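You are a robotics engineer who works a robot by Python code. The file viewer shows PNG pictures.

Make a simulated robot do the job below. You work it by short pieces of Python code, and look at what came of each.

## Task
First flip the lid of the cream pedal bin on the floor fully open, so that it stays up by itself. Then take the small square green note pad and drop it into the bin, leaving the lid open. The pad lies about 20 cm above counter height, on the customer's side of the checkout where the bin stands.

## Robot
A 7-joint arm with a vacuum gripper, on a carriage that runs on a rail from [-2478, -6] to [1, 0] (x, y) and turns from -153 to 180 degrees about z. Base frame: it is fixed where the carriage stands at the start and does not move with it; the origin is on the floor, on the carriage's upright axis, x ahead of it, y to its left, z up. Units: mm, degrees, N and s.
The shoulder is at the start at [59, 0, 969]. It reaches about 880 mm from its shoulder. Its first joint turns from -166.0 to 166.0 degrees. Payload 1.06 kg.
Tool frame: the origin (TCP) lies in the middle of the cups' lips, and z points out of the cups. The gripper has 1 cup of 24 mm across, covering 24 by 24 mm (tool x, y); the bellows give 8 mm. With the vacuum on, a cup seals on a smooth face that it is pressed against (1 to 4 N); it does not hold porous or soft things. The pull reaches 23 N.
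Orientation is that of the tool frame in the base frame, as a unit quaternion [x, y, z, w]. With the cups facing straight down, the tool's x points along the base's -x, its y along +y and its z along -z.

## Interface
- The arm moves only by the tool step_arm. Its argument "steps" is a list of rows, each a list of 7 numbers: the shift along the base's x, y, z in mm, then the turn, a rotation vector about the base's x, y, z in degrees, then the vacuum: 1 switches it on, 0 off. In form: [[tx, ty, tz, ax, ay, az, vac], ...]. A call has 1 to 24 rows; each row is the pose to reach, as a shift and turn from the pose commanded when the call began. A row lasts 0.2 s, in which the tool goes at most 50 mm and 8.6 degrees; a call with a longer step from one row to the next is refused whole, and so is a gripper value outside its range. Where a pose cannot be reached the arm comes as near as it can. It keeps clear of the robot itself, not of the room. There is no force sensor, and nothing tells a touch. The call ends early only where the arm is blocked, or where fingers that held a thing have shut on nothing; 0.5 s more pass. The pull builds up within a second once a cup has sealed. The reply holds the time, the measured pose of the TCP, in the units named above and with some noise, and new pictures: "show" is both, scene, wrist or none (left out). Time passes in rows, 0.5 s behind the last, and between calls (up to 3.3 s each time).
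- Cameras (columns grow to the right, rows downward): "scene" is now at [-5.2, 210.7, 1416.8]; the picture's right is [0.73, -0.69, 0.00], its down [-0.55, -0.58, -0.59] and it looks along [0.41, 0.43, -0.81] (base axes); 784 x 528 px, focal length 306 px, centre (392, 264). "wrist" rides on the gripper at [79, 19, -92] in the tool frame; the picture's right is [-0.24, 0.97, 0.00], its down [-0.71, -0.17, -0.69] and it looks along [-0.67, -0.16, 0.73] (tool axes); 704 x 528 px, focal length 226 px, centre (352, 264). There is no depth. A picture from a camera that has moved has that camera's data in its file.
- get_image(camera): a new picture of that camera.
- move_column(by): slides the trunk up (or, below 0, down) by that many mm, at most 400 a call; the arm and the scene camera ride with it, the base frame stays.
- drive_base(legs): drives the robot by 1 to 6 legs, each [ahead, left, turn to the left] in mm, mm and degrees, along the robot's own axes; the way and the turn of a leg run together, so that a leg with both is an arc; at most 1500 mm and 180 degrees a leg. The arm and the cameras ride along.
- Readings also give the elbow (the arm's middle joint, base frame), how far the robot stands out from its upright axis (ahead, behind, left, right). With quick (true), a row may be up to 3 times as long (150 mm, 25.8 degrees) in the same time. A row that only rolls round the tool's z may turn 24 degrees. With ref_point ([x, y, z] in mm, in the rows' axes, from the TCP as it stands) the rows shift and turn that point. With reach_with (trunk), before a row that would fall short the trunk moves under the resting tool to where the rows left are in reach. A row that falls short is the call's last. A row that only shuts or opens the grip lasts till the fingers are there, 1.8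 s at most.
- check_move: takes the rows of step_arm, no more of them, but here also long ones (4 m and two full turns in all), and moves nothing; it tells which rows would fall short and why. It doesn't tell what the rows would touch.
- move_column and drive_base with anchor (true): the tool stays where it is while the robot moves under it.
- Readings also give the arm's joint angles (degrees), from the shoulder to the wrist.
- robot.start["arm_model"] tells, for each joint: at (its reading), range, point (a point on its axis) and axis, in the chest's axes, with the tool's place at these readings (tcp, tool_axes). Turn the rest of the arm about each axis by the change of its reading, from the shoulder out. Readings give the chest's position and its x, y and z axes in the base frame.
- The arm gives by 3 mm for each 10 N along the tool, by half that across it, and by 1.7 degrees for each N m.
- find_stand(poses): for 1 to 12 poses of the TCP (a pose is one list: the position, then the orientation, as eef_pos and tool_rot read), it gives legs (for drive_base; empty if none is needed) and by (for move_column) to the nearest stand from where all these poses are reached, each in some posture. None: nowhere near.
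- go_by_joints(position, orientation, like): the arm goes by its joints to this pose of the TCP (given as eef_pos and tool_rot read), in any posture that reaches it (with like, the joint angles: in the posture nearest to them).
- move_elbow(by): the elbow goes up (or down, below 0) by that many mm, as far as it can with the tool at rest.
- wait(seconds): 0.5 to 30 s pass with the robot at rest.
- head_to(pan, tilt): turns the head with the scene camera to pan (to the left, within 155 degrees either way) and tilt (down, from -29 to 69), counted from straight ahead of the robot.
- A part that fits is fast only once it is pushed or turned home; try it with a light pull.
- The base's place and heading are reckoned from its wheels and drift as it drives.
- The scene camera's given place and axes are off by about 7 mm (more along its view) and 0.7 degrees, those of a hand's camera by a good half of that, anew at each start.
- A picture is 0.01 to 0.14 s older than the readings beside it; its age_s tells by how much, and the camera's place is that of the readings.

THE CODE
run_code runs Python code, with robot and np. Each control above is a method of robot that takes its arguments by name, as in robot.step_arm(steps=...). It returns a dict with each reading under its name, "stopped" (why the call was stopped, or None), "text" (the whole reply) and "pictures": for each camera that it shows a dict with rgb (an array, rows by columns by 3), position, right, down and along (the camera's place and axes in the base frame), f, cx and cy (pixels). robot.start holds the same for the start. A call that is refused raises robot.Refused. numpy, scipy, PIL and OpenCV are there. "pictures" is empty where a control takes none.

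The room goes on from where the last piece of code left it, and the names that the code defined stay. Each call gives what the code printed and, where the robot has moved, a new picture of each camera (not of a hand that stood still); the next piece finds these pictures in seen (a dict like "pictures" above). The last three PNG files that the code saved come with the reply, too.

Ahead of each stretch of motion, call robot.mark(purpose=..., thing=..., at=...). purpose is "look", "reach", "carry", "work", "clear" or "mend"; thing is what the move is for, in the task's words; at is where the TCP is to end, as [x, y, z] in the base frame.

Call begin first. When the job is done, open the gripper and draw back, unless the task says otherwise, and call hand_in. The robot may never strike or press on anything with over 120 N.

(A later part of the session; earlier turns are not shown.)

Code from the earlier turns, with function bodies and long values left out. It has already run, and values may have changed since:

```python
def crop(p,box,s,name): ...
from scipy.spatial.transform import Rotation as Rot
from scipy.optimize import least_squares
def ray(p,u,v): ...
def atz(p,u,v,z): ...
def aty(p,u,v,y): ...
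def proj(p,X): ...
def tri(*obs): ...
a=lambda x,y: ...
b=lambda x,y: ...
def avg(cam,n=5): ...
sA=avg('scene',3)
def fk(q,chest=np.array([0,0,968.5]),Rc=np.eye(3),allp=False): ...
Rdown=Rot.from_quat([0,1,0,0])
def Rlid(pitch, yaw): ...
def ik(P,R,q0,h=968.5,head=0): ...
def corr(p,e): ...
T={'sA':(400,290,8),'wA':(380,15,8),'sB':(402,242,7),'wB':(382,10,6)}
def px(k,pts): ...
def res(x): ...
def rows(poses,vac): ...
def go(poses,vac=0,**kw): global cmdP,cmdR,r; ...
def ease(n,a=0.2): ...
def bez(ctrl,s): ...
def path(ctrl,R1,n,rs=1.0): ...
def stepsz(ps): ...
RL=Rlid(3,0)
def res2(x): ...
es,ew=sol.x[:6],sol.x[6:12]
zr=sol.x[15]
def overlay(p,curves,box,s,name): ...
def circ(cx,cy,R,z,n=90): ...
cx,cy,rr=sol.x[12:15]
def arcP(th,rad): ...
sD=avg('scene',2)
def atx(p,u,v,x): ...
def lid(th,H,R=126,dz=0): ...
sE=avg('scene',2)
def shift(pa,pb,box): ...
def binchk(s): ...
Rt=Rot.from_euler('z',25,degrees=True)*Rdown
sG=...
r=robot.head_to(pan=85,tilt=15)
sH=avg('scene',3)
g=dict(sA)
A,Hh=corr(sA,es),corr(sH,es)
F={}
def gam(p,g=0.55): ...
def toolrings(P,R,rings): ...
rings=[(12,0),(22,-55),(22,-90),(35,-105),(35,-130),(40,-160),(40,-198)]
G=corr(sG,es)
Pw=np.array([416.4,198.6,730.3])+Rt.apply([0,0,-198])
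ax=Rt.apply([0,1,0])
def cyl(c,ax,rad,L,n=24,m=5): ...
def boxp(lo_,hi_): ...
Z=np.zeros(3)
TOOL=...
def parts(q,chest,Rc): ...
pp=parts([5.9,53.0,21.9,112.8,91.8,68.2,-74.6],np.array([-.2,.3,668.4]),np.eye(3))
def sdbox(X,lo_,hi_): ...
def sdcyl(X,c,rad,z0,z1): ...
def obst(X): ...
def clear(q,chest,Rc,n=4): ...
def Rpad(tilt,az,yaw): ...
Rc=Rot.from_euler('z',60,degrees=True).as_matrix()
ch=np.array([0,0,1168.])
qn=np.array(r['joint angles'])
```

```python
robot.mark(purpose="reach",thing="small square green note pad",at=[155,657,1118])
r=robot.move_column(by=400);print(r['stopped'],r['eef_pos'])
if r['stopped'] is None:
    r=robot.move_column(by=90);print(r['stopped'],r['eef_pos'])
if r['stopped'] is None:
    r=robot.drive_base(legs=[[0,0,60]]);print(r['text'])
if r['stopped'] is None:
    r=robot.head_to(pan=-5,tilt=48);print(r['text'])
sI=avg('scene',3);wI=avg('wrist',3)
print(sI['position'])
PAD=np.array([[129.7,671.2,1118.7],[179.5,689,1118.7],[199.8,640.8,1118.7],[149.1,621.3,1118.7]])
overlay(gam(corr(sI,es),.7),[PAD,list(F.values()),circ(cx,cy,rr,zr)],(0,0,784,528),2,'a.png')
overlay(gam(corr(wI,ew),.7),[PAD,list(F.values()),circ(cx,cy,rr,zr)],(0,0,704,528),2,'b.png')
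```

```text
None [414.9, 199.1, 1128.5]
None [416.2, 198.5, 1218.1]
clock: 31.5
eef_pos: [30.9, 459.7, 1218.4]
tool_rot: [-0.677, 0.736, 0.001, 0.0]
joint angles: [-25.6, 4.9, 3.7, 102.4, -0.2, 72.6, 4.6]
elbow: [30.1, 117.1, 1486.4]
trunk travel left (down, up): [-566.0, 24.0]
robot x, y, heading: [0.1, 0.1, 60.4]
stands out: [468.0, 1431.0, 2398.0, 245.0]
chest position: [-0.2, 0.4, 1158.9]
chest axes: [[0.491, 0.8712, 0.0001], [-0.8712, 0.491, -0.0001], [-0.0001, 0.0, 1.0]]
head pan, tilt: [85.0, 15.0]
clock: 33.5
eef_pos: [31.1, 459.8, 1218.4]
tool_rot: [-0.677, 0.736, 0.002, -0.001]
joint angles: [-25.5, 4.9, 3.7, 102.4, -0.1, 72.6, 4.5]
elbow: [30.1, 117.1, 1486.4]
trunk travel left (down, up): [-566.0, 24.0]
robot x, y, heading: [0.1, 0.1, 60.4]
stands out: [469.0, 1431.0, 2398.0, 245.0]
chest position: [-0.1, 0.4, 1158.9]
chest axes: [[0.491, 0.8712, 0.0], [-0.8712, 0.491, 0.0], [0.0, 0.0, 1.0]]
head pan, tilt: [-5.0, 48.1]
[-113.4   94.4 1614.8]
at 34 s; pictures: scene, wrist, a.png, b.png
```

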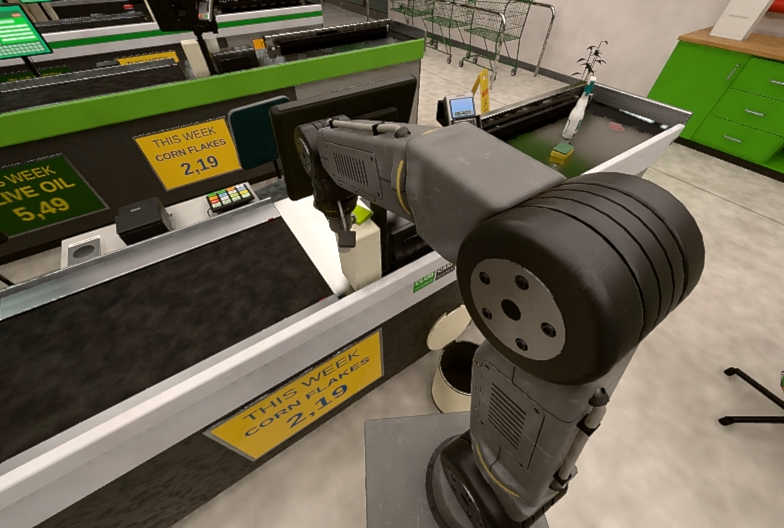

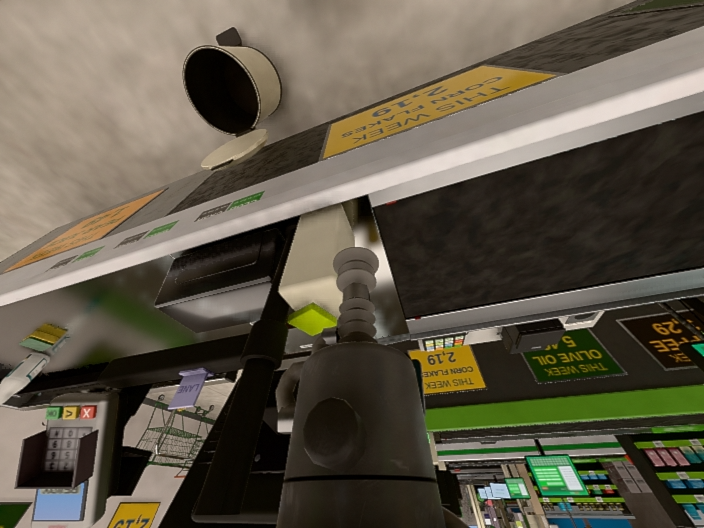

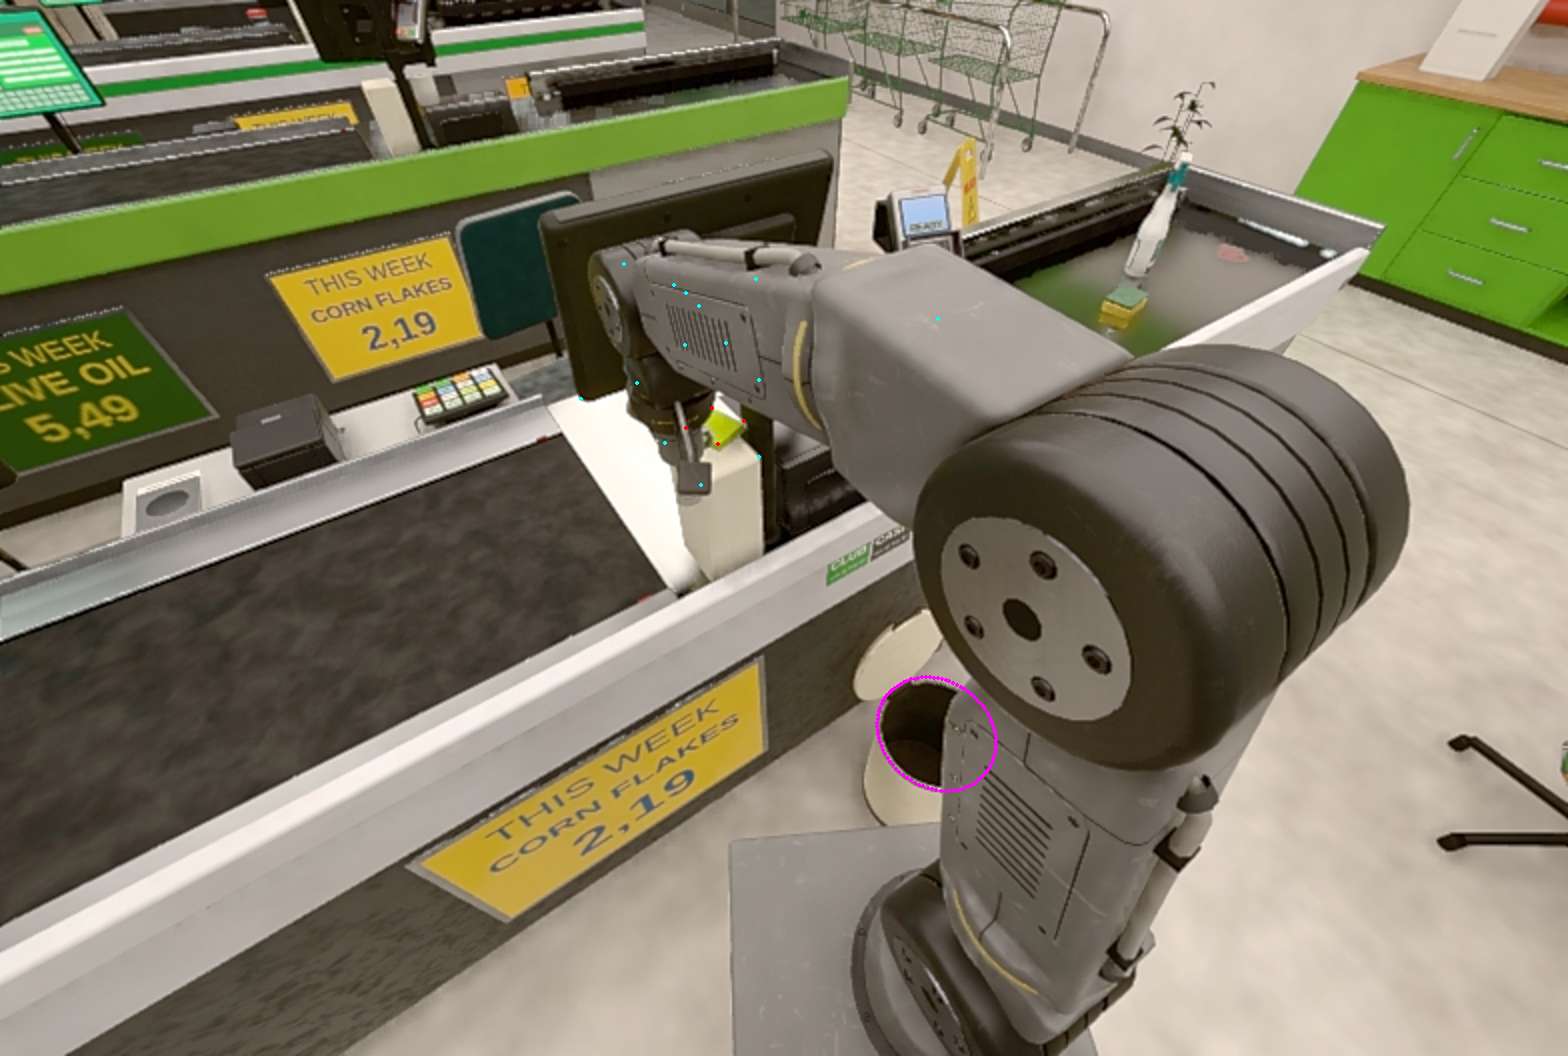

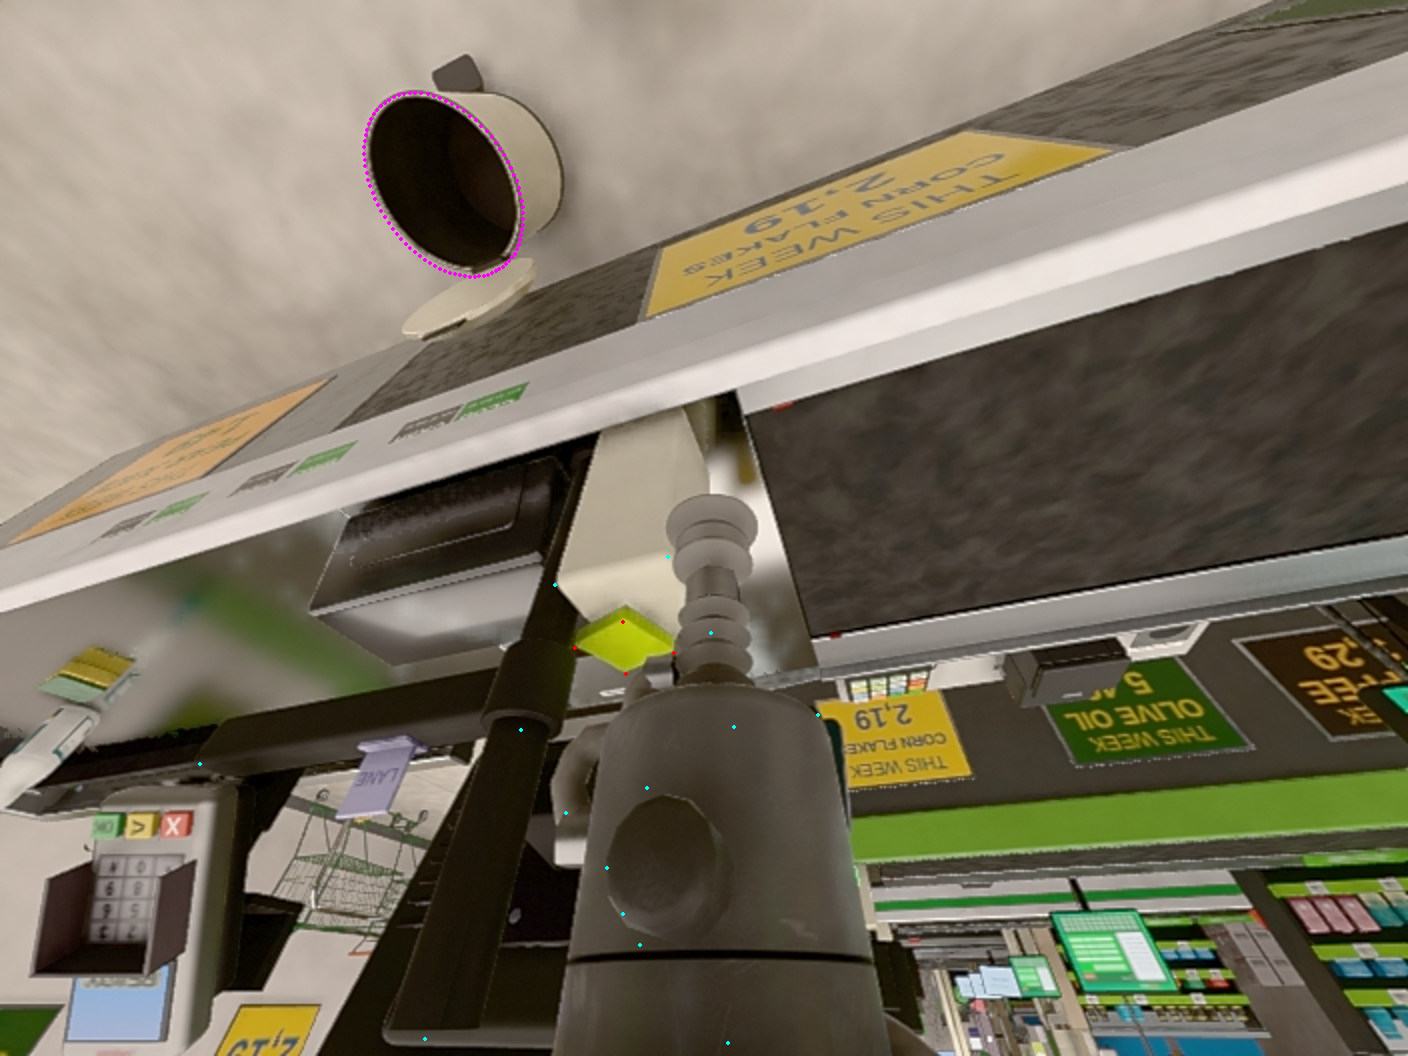

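```python
cmdP=np.array([31.0,459.7,1218.4]);cmdR=Rot.from_quat([-0.677,0.736,0.0015,-0.0005])
RP=Rpad(5,190,95)
ps=path([[90,580,1180],[130,650,1165],[151,656.5,1138]],RP,11,0.8)
print(stepsz(ps))
ch=np.array(r['chest position']);Rc=np.array(r['chest axes']).T;q=np.array(r['joint angles']);m=[]
for P,R in ps:
    q,e=ik(P,R,q,ch[2],60.6);cl=clear(q,ch,Rc,2);m.append(cl[0][0]);print(P,round(e,1),cl)
c=robot.check_move(steps=rows(ps,0));print(c['text'])
if min(m)>8 and 'every row' in c['text']:
    robot.mark(purpose="reach",thing="small square green note pad",at=[155,657,1118])
    go(ps)
    sJ=avg('scene',2);wJ=avg('wrist',2)
    print(clear(r['joint angles'],np.array(r['chest position']),Rc))
    overlay(gam(corr(wJ,ew),.7),[PAD,circ(155.5,657,12,1118.7,30)],(220,130,460,330),5,'b.png')
    crop(gam(sJ),(270,80,450,260),6,'a.png')
```

```text
(np.float64(28.119921874625078), np.float64(1.5667501306223546))
[  33.7  465.2 1216.6] 0.0 [(182.1, 'box', 'pole'), (183.9, 'link', 'pole')]
[  41.9  481.8 1211.4] 0.0 [(167.0, 'box', 'pole'), (167.5, 'link', 'pole')]
[  54.   506.  1203.9] 0.0 [(144.1, 'link', 'pole'), (145.8, 'box', 'pole')]
[  66.4  530.1 1196.5] 0.0 [(121.1, 'link', 'pole'), (124.6, 'flange', 'pole')]
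[  79.   554.1 1189.2] 0.0 [(99.9, 'link', 'pole'), (101.8, 'fit', 'pole')]
[  92.   577.9 1181.7] 0.0 [(80.0, 'link', 'pole'), (80.1, 'fit', 'pole')]
[ 105.6  601.3 1173.7] 0.0 [(61.4, 'fit', 'pole'), (62.8, 'link', 'pole')]
[ 119.8  623.8 1164.9] 0.0 [(45.8, 'fit', 'pole'), (46.2, 'fit', 'marm')]
[ 135.4  644.3 1153.6] 0.0 [(29.1, 'fit', 'marm'), (30.8, 'fit', 'collar')]
[ 147.1  654.7 1142.7] 0.0 [(17.4, 'fit', 'marm'), (20.3, 'fit', 'collar')]
[ 151.   656.5 1138. ] 0.0 [(13.5, 'fit', 'marm'), (17.5, 'fit', 'collar')]
every row is in reach
clock: 36.1
eef_pos: [151.1, 658.9, 1138.2]
tool_rot: [0.736, -0.675, 0.026, -0.034]
joint angles: [-18.6, 45.8, 1.8, 54.6, -6.0, 78.1, -13.4]
elbow: [77.0, 312.1, 1365.2]
joints allow a turn about the tool's z of: [200.0, -170.0]
trunk travel left (down, up): [-566.0, 24.0]
robot x, y, heading: [0.1, 0.1, 60.4]
stands out: [691.0, 1431.0, 2398.0, 245.0]
chest position: [0.1, 0.4, 1158.9]
chest axes: [[0.491, 0.8712, -0.0001], [-0.8712, 0.491, 0.0001], [0.0001, 0.0, 1.0]]
head pan, tilt: [-5.1, 48.1]
[(12.7, 'fit', 'marm'), (17.1, 'flange', 'marm'), (17.7, 'fit', 'collar'), (20.6, 'fore', 'pole')]
at 36 s; pictures: scene, wrist, b.png, a.png
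```

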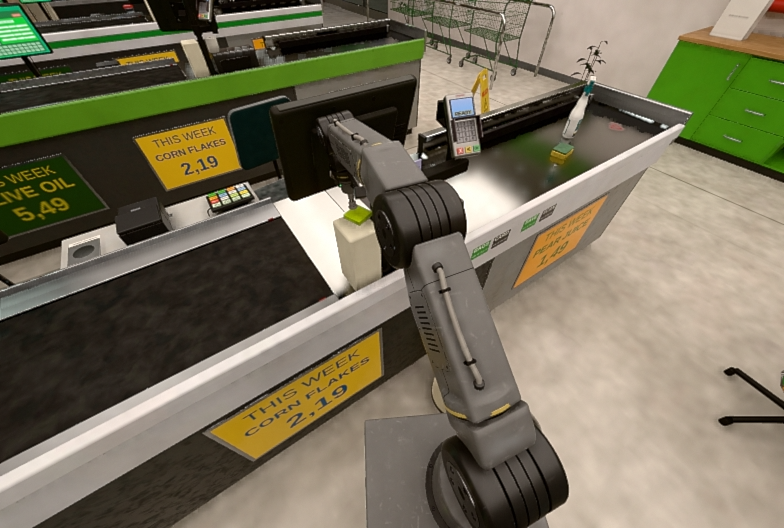

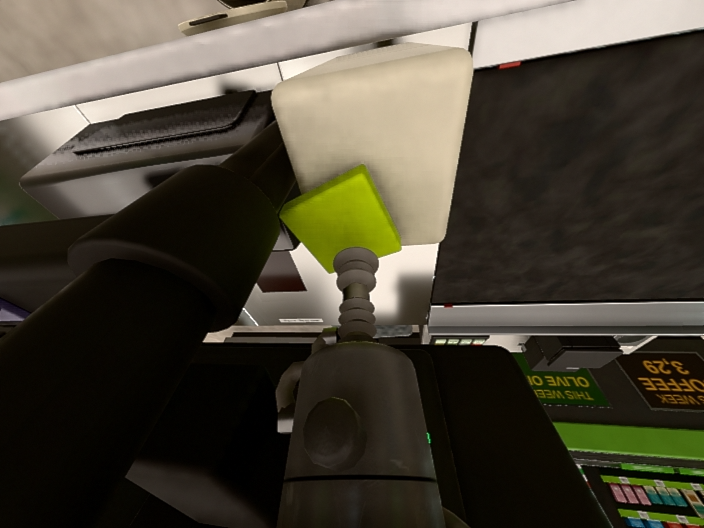

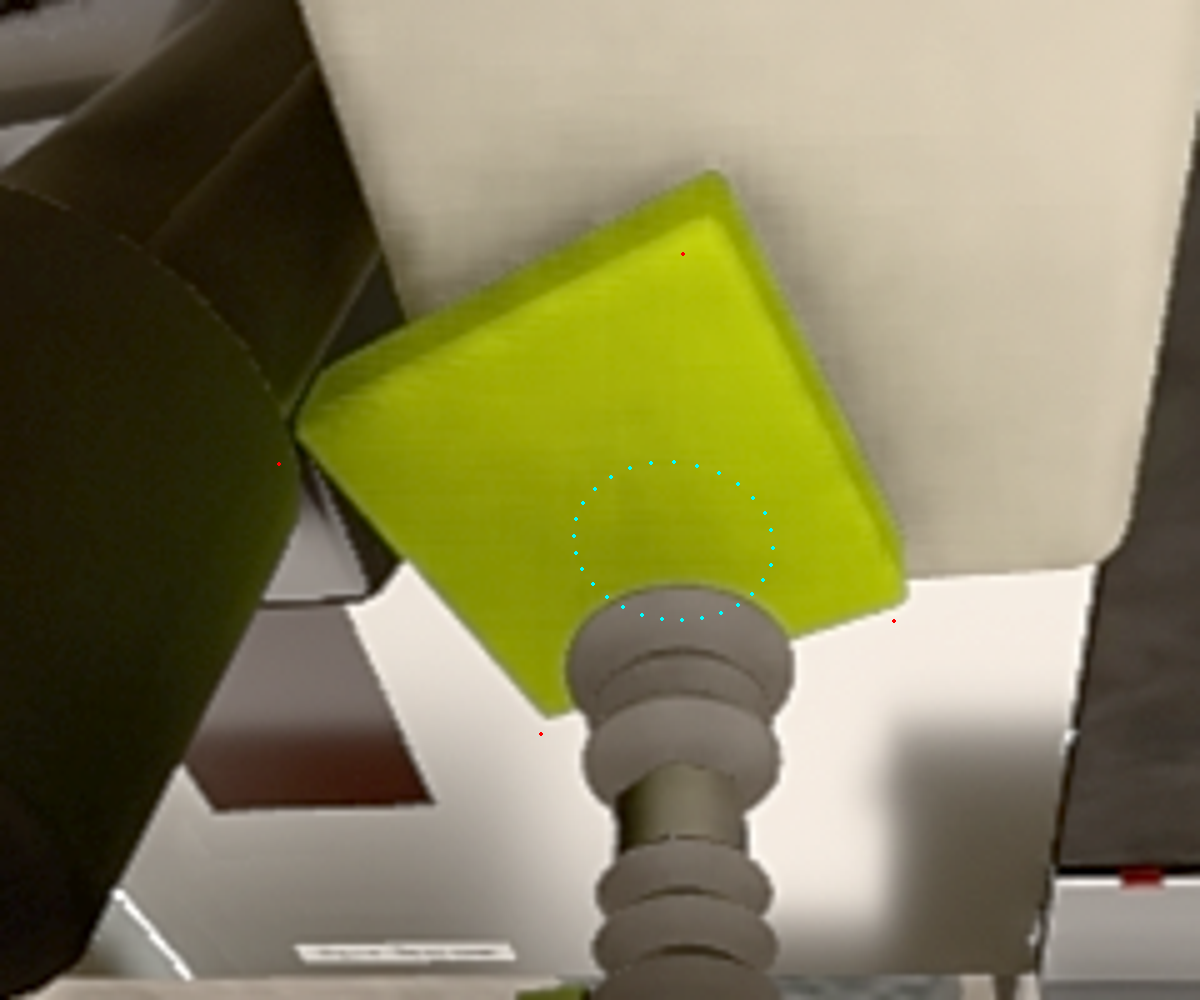

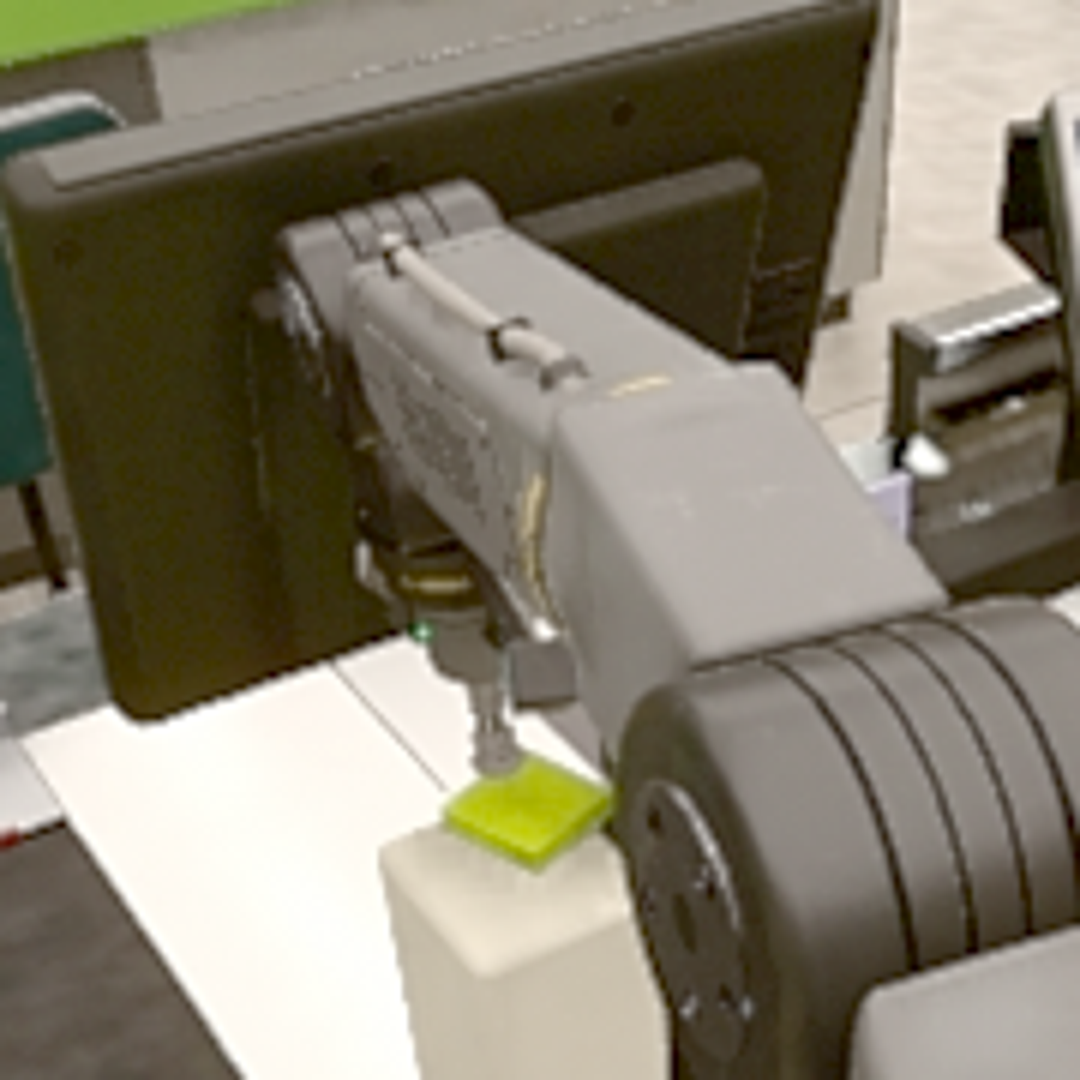

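```python
T.update(wJ=(220,130,5),sJ=(270,80,6),wI=(0,0,2))
W,Sj,Wi=corr(wJ,ew),corr(sJ,es),corr(wI,ew)
uw=[(910,598),(547,720),(293,430),(711,213)];us=[(443,813),(524,756),(612,793),(536,853)]
for z in (1113,1116,1119,1122):
    C=np.array([atz(W,*px('wJ',u),z) for u in uw]);print(z,C.mean(0),[np.linalg.norm(C[i]-C[i-1]).round(1).item() for i in range(4)])
for a_,b_ in zip(uw,us): print(tri((W,*px('wJ',a_)),(Sj,*px('sJ',b_))))
for a_,b_ in zip(uw,[(156,397),(400,372),(675,423),(422,452)]): print('H',tri((W,*px('wJ',a_)),(Hh,*px('sH',b_))))
for a_,b_ in zip(uw[1:],[(625,672),(575,645),(624,619)]): print('I',tri((W,*px('wJ',a_)),(Wi,*px('wI',b_))))
print(wJ['position'],np.array(r['eef_pos'])+Rot.from_quat(r['tool_rot']).apply([79,19,-92]),fk(r['joint angles'],np.array(r['chest position']),Rc)[0])
overlay(gam(Wi,.8),[PAD],(275,290,350,345),14,'a.png')
```

```text
1113 [ 163.4  656.2 1113. ] [56.0, 56.5, 55.9, 56.6]
1116 [ 162.6  654.  1116. ] [54.5, 55.0, 54.4, 55.1]
1119 [ 161.9  651.8 1119. ] [53.0, 53.5, 52.9, 53.6]
1122 [ 161.1  649.6 1122. ] [51.5, 52.0, 51.4, 52.0]
(array([ 128.2,  665. , 1120.2]), [array([-0.7, -1.5]), array([-0.3, -0.3])])
(array([ 180.9,  689.7, 1112.9]), [array([-1.6, -2.5]), array([-0.6, -0.5])])
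(array([ 197.7,  637.8, 1116.4]), [array([-0.3,  0.1]), array([-0.1,  0. ])])
(array([ 146. ,  615.5, 1122.9]), [array([-1.3, -0.7]), array([-0.3, -0. ])])
H (array([ 127.2,  667.4, 1119.3]), [array([0.8, 0.5]), array([0.4, 0.2])])
H (array([ 176.7,  684.6, 1120.6]), [array([0.8, 0.3]), array([0.4, 0.1])])
H (array([ 195.9,  636.1, 1119.3]), [array([-0.1, -0. ]), array([-0.,  0.])])
H (array([ 146.2,  617.5, 1118.7]), [array([-0.6, -0.3]), array([-0.3, -0. ])])
I (array([ 177.7,  684.9, 1119.7]), [array([-0.3, -0.2]), array([0.1, 0.1])])
I (array([ 196.1,  635.9, 1119.4]), [array([-0.7, -0.1]), array([ 0.2, -0. ])])
I (array([ 146. ,  617.1, 1119.7]), [array([-0.6, -0.4]), array([0.2, 0.1])])
[ 132.8  575.6 1229. ] [ 131.3  577.2 1227.6] [ 151.6  658.1 1139.8]
at 36 s; pictures: a.png
```

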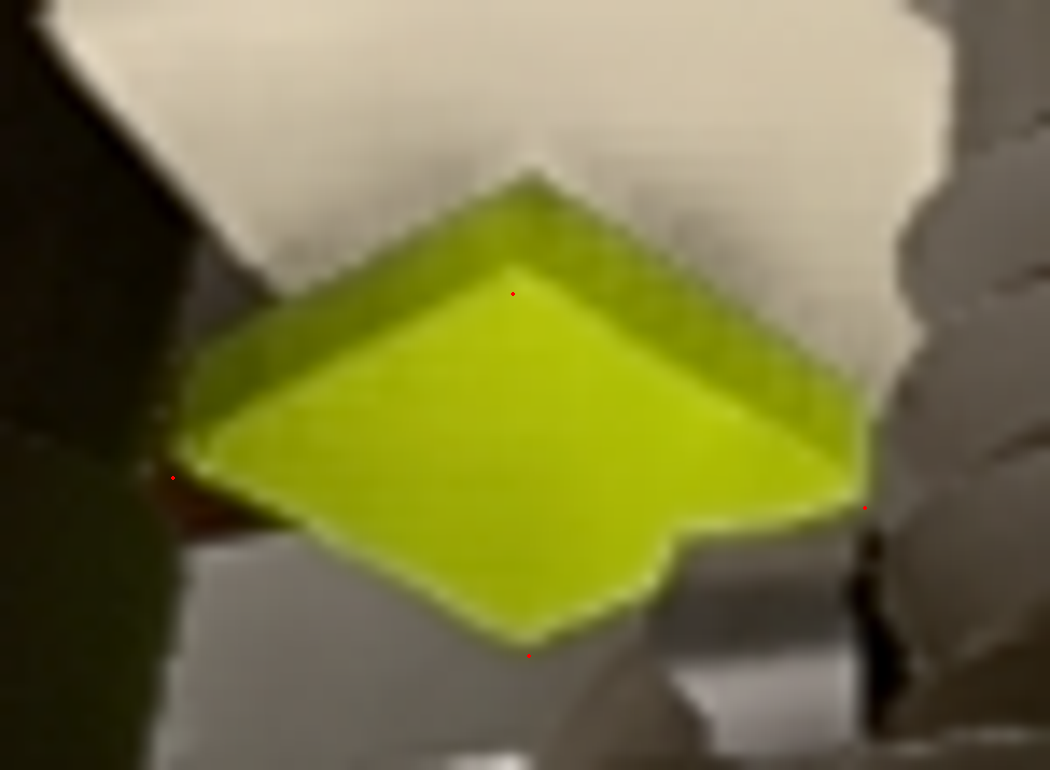

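```python
P1=cmdP.copy()
D=[(0.3,-2,-5),(0.9,-4,-12),(1.4,-4,-18),(1.7,-4,-22),(2,-4,-25),(2,-4,-25),(2,-4,-25)]
ps=[(P1+np.array(d),RP) for d in D]
robot.mark(purpose="reach",thing="small square green note pad",at=[154,654,1114])
go(ps,[0,0,1,1,1,1,1])
sK=avg('scene',2);wK=avg('wrist',2)
crop(gam(wK,.7),(220,150,480,460),4,'b.png');crop(gam(sK),(300,150,400,250),9,'a.png')
```

```text
clock: 37.5
eef_pos: [152.6, 653.9, 1118.8]
tool_rot: [0.736, -0.675, 0.024, -0.033]
joint angles: [-18.2, 45.3, 1.8, 59.1, -5.9, 74.0, -13.3]
elbow: [77.1, 309.2, 1367.3]
joints allow a turn about the tool's z of: [200.0, -170.0]
trunk travel left (down, up): [-566.0, 24.0]
robot x, y, heading: [0.2, 0.1, 60.4]
stands out: [687.0, 1431.0, 2398.0, 245.0]
chest position: [-0.1, -0.0, 1158.9]
chest axes: [[0.491, 0.8712, 0.0004], [-0.8712, 0.491, 0.0001], [-0.0001, -0.0004, 1.0]]
head pan, tilt: [-5.0, 48.1]
at 38 s; pictures: scene, wrist, b.png, a.png
```

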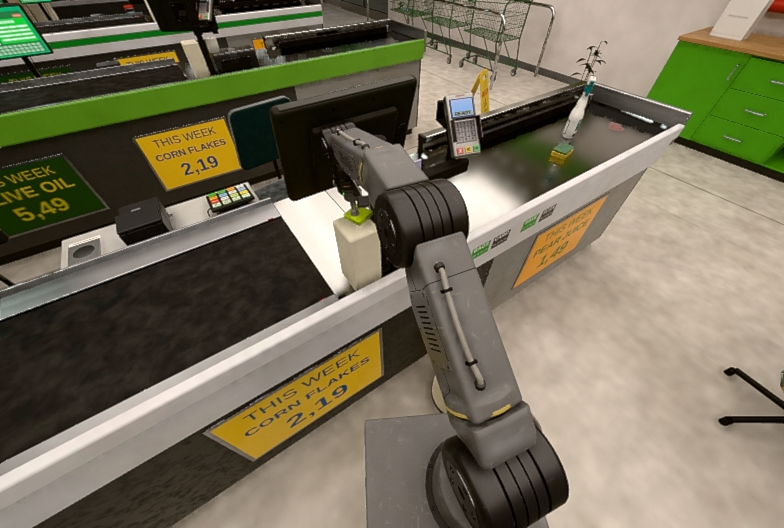

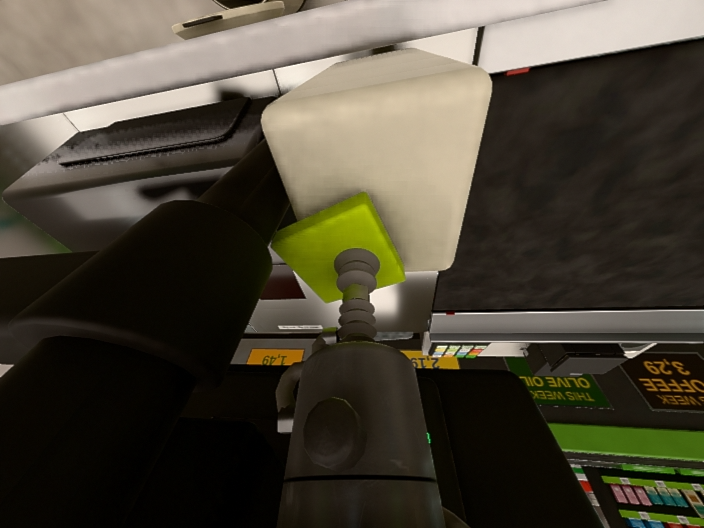

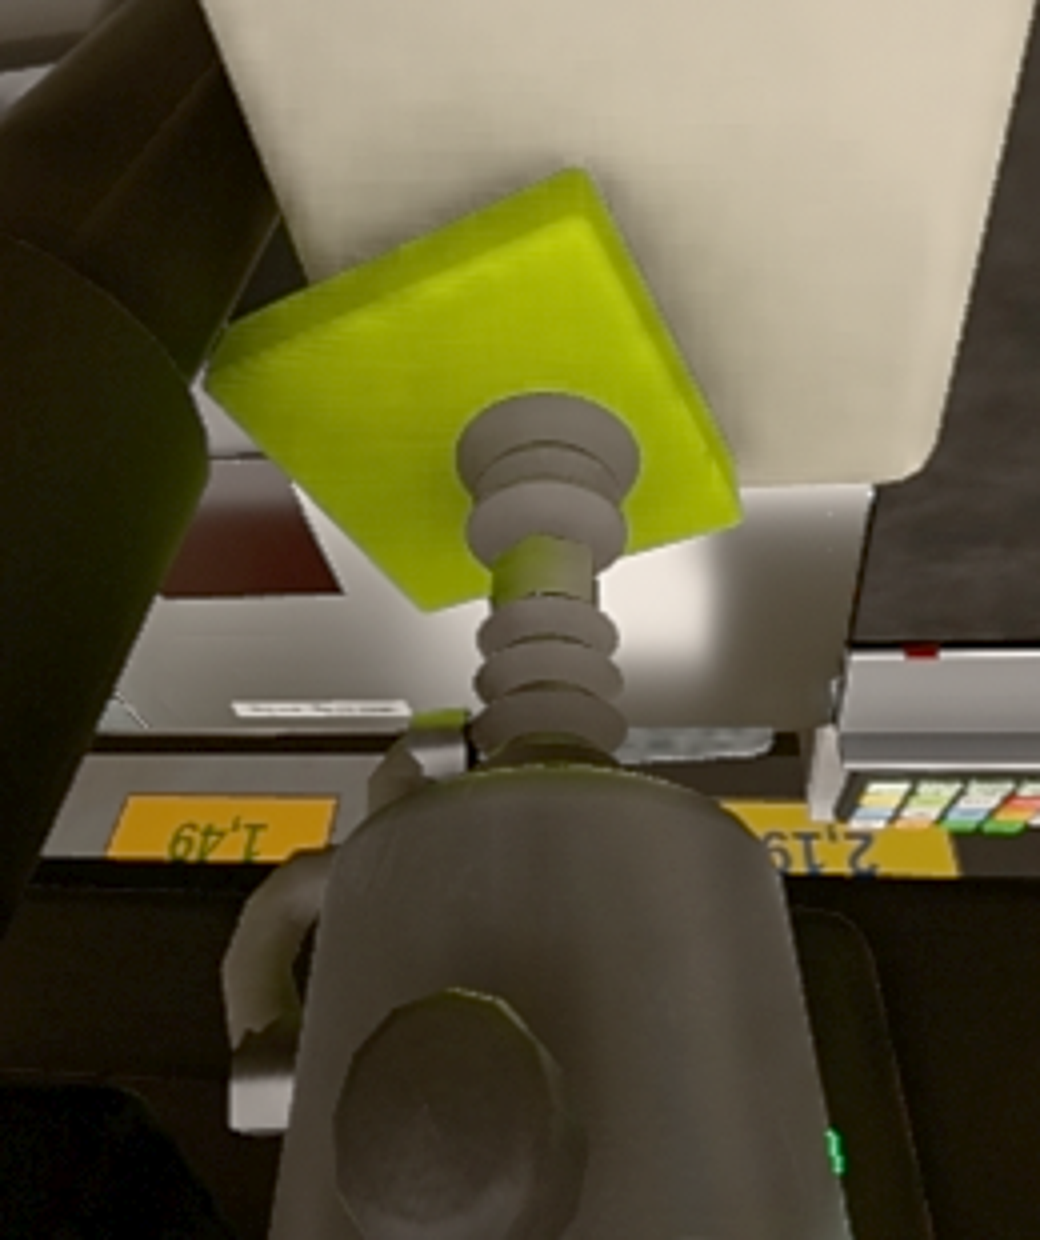

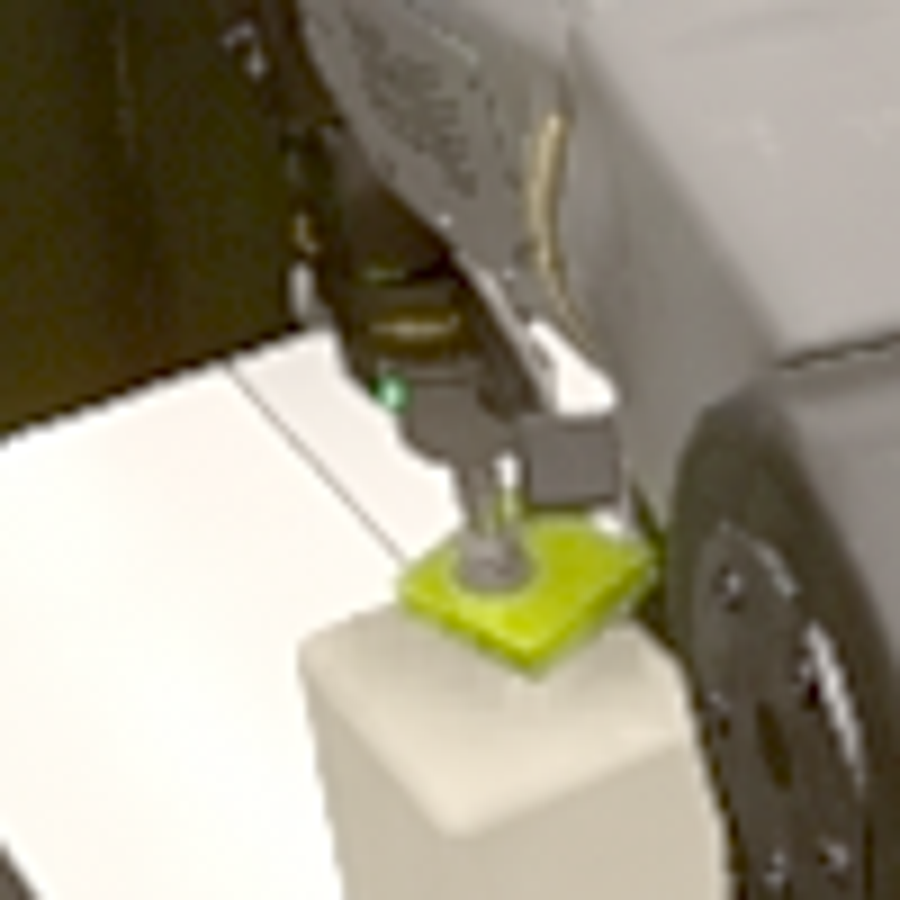

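```python
T.update(wK=(220,150,4))
Wk=corr(wK,ew)
print(wK['position']-wJ['position'],fk(r['joint angles'],np.array(r['chest position']),Rc)[0],r['stopped'])
uk=[(744,520),(427,612),(203,383),(583,210)]
PAD2=np.array([atz(W,*px('wJ',u),1119.4) for u in uw]);print(PAD2)
print(np.array([atz(Wk,*px('wK',u),1119.4) for u in uk]))
s_=least_squares(lambda d:(proj(Wk,PAD2+d)-px('wK',uk)).ravel(),np.zeros(3));print(s_.x,s_.fun)
print(clear(r['joint angles'],np.array(r['chest position']),Rc,6))
off=np.array([-2.7,-4,0])
overlay(gam(Wk,.45),[circ(216,624,20,1184)+off,circ(217,626,26,1184)+off,circ(217,626,26,1135)+off,np.array(list(F.values()))+off],(0,130,480,528),3,'b.png')
overlay(gam(W,.45),[circ(216,624,20,1184)+off,circ(217,626,26,1184)+off,circ(217,626,26,1135)+off,np.array(list(F.values()))+off],(0,130,480,528),3,'a.png')
```

```text
[ -0.9  -4.6 -21.7] [ 153.6  653.1 1117.8] None
[[ 127.7  667.  1119.4]
 [ 177.7  685.5 1119.4]
 [ 195.8  636.1 1119.4]
 [ 145.8  617.4 1119.4]]
[[ 126.   666.6 1119.4]
 [ 176.   685.9 1119.4]
 [ 193.1  635.6 1119.4]
 [ 142.4  616.9 1119.4]]
[-2.6 -0.5  0.2] [ 1.6 -0.1  1.1 -0.7 -0.2  0.1 -1.8  0.4]
[(11.8, 'fit', 'marm'), (12.9, 'fit', 'collar'), (14.7, 'flange', 'marm'), (15.7, 'link', 'marm'), (18.1, 'link', 'pole'), (18.9, 'wrist', 'pole')]
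at 38 s; pictures: b.png, a.png
```

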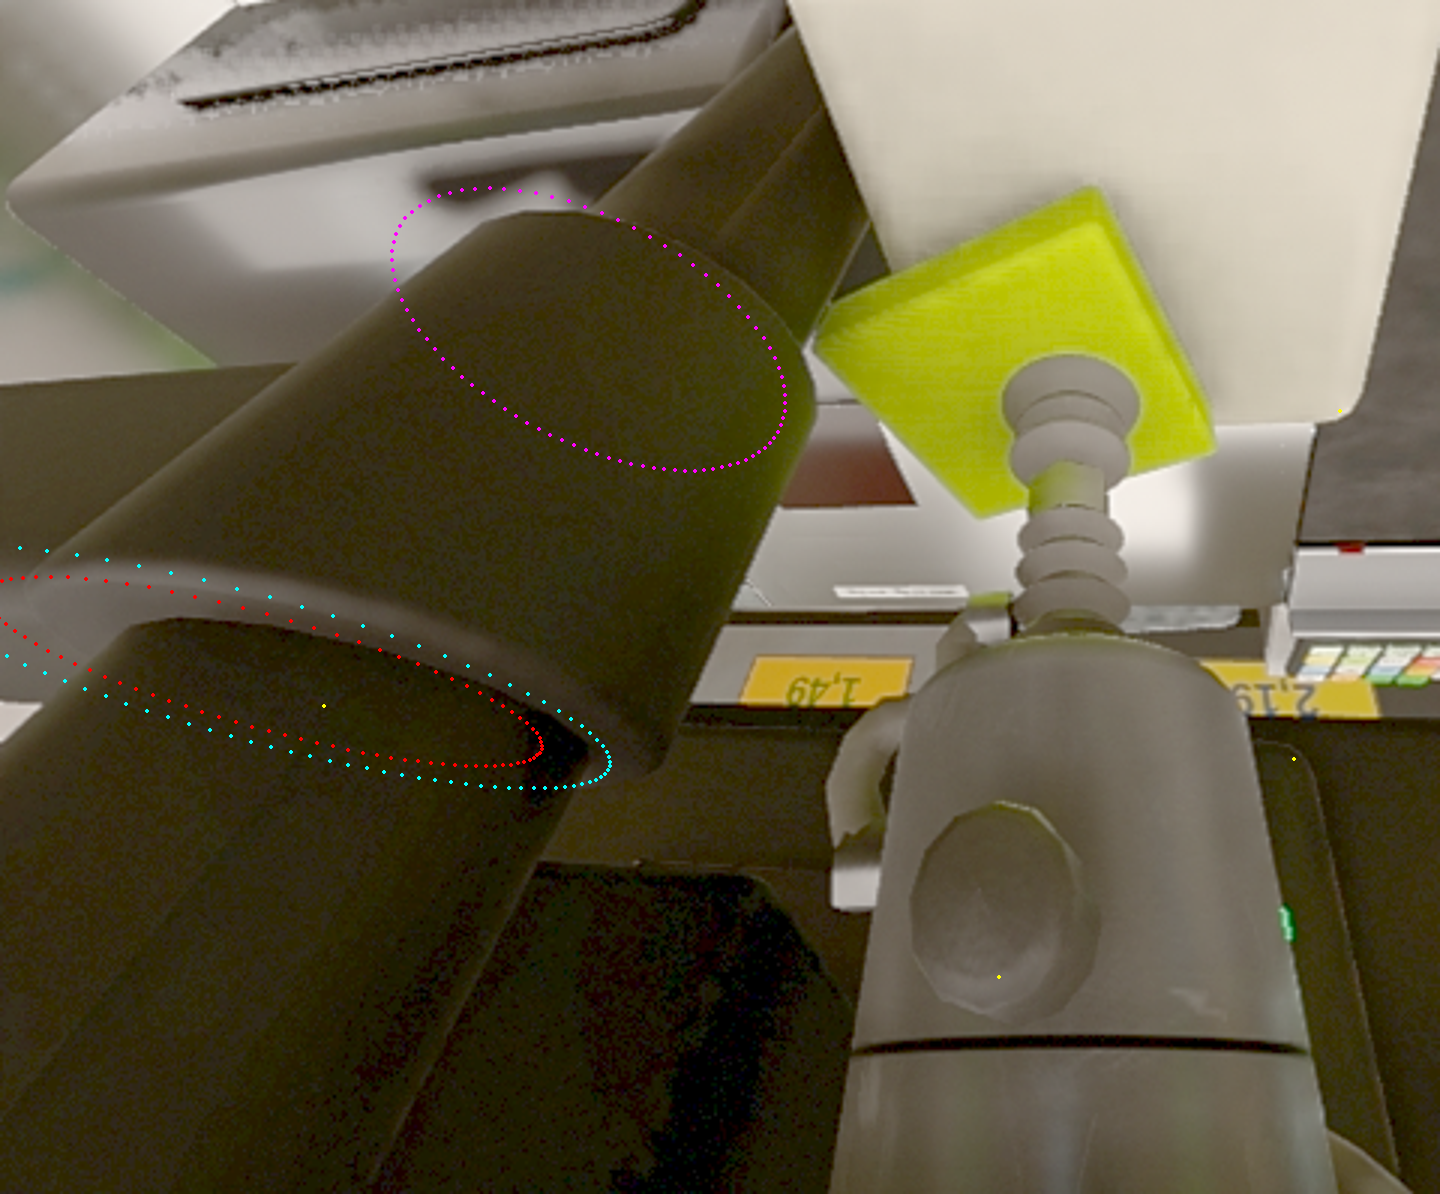

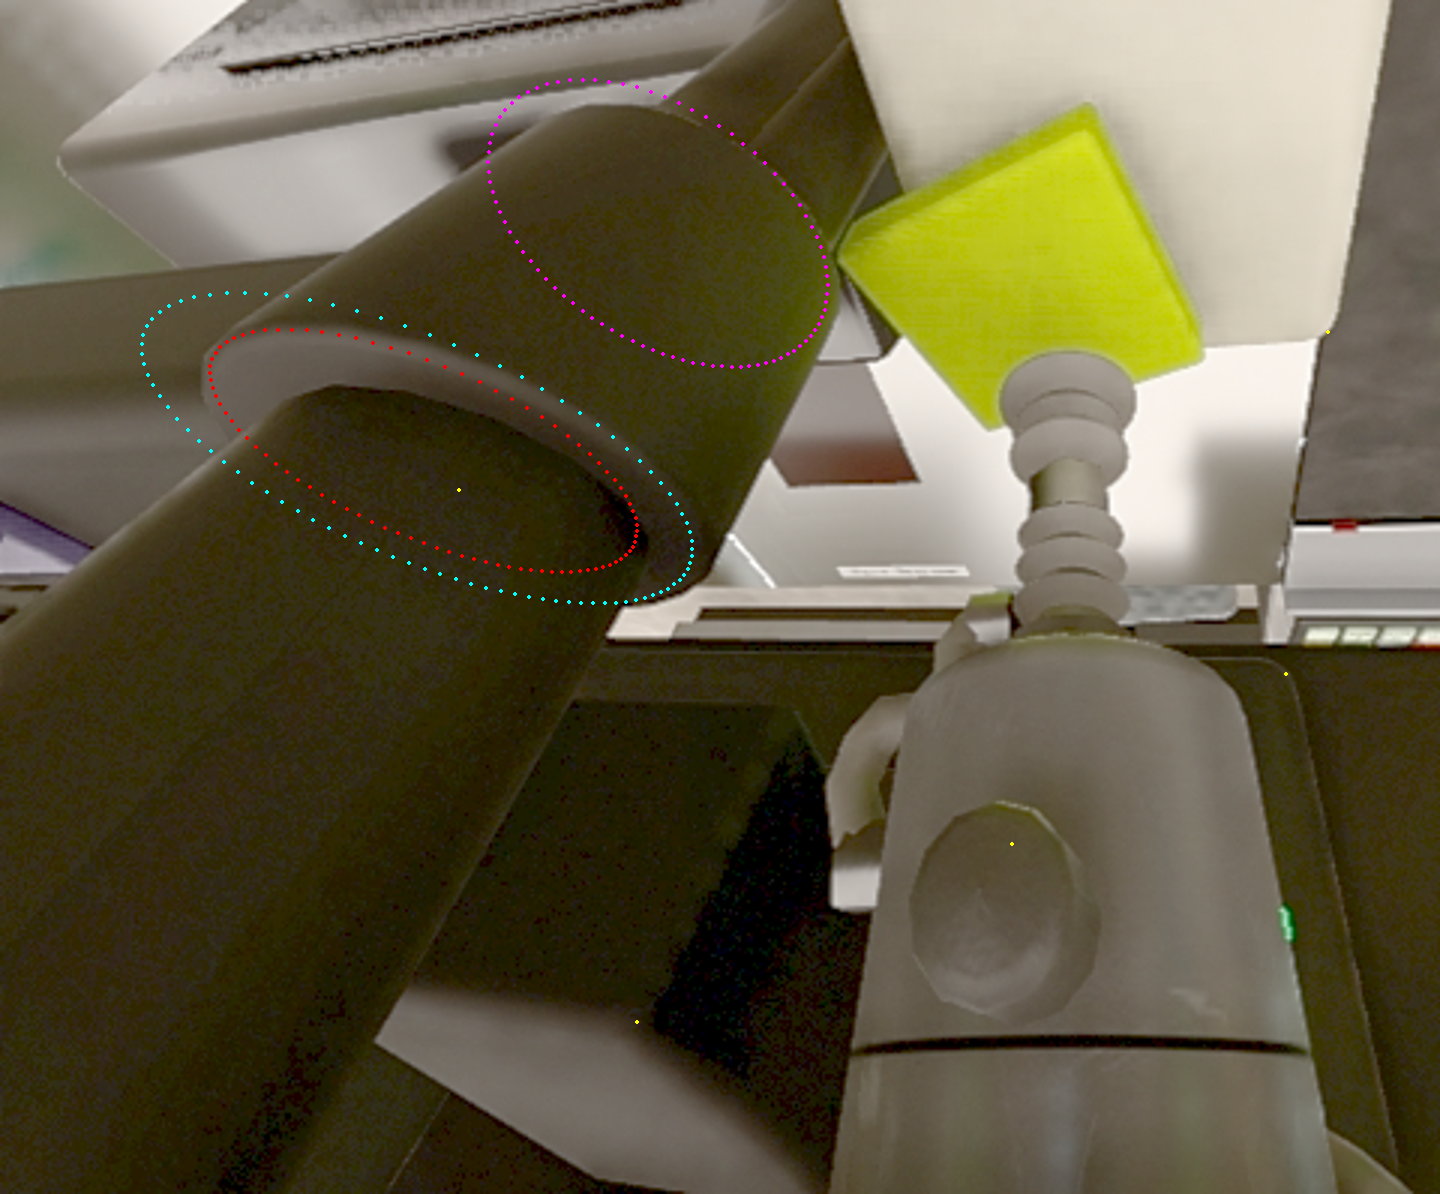

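```python
P1=cmdP.copy()
D=[(-0.5,0,5),(-2,0,10),(-7,-1,15),(-14,-5,22),(-20,-13,29)]
ps=[(P1+np.array(d),RP) for d in D]
robot.mark(purpose="carry",thing="small square green note pad",at=[462,345,380])
go(ps,1)
sL=avg('scene',1);wL=avg('wrist',1)
crop(gam(wL,.7),(220,150,480,460),3,'b.png')
```

```text
clock: 39.0
eef_pos: [132.8, 640.1, 1143.4]
tool_rot: [0.737, -0.675, 0.027, -0.033]
joint angles: [-19.9, 40.8, 2.0, 62.7, -6.2, 75.1, -11.5]
elbow: [70.5, 293.5, 1385.3]
joints allow a turn about the tool's z of: [200.0, -170.0]
trunk travel left (down, up): [-566.0, 24.0]
robot x, y, heading: [0.1, 0.1, 60.4]
stands out: [666.0, 1431.0, 2398.0, 245.0]
chest position: [-0.0, 0.6, 1158.9]
chest axes: [[0.491, 0.8712, -0.0001], [-0.8712, 0.491, 0.0], [0.0, 0.0001, 1.0]]
head pan, tilt: [-5.0, 48.1]
at 39 s; pictures: scene, wrist, b.png
```

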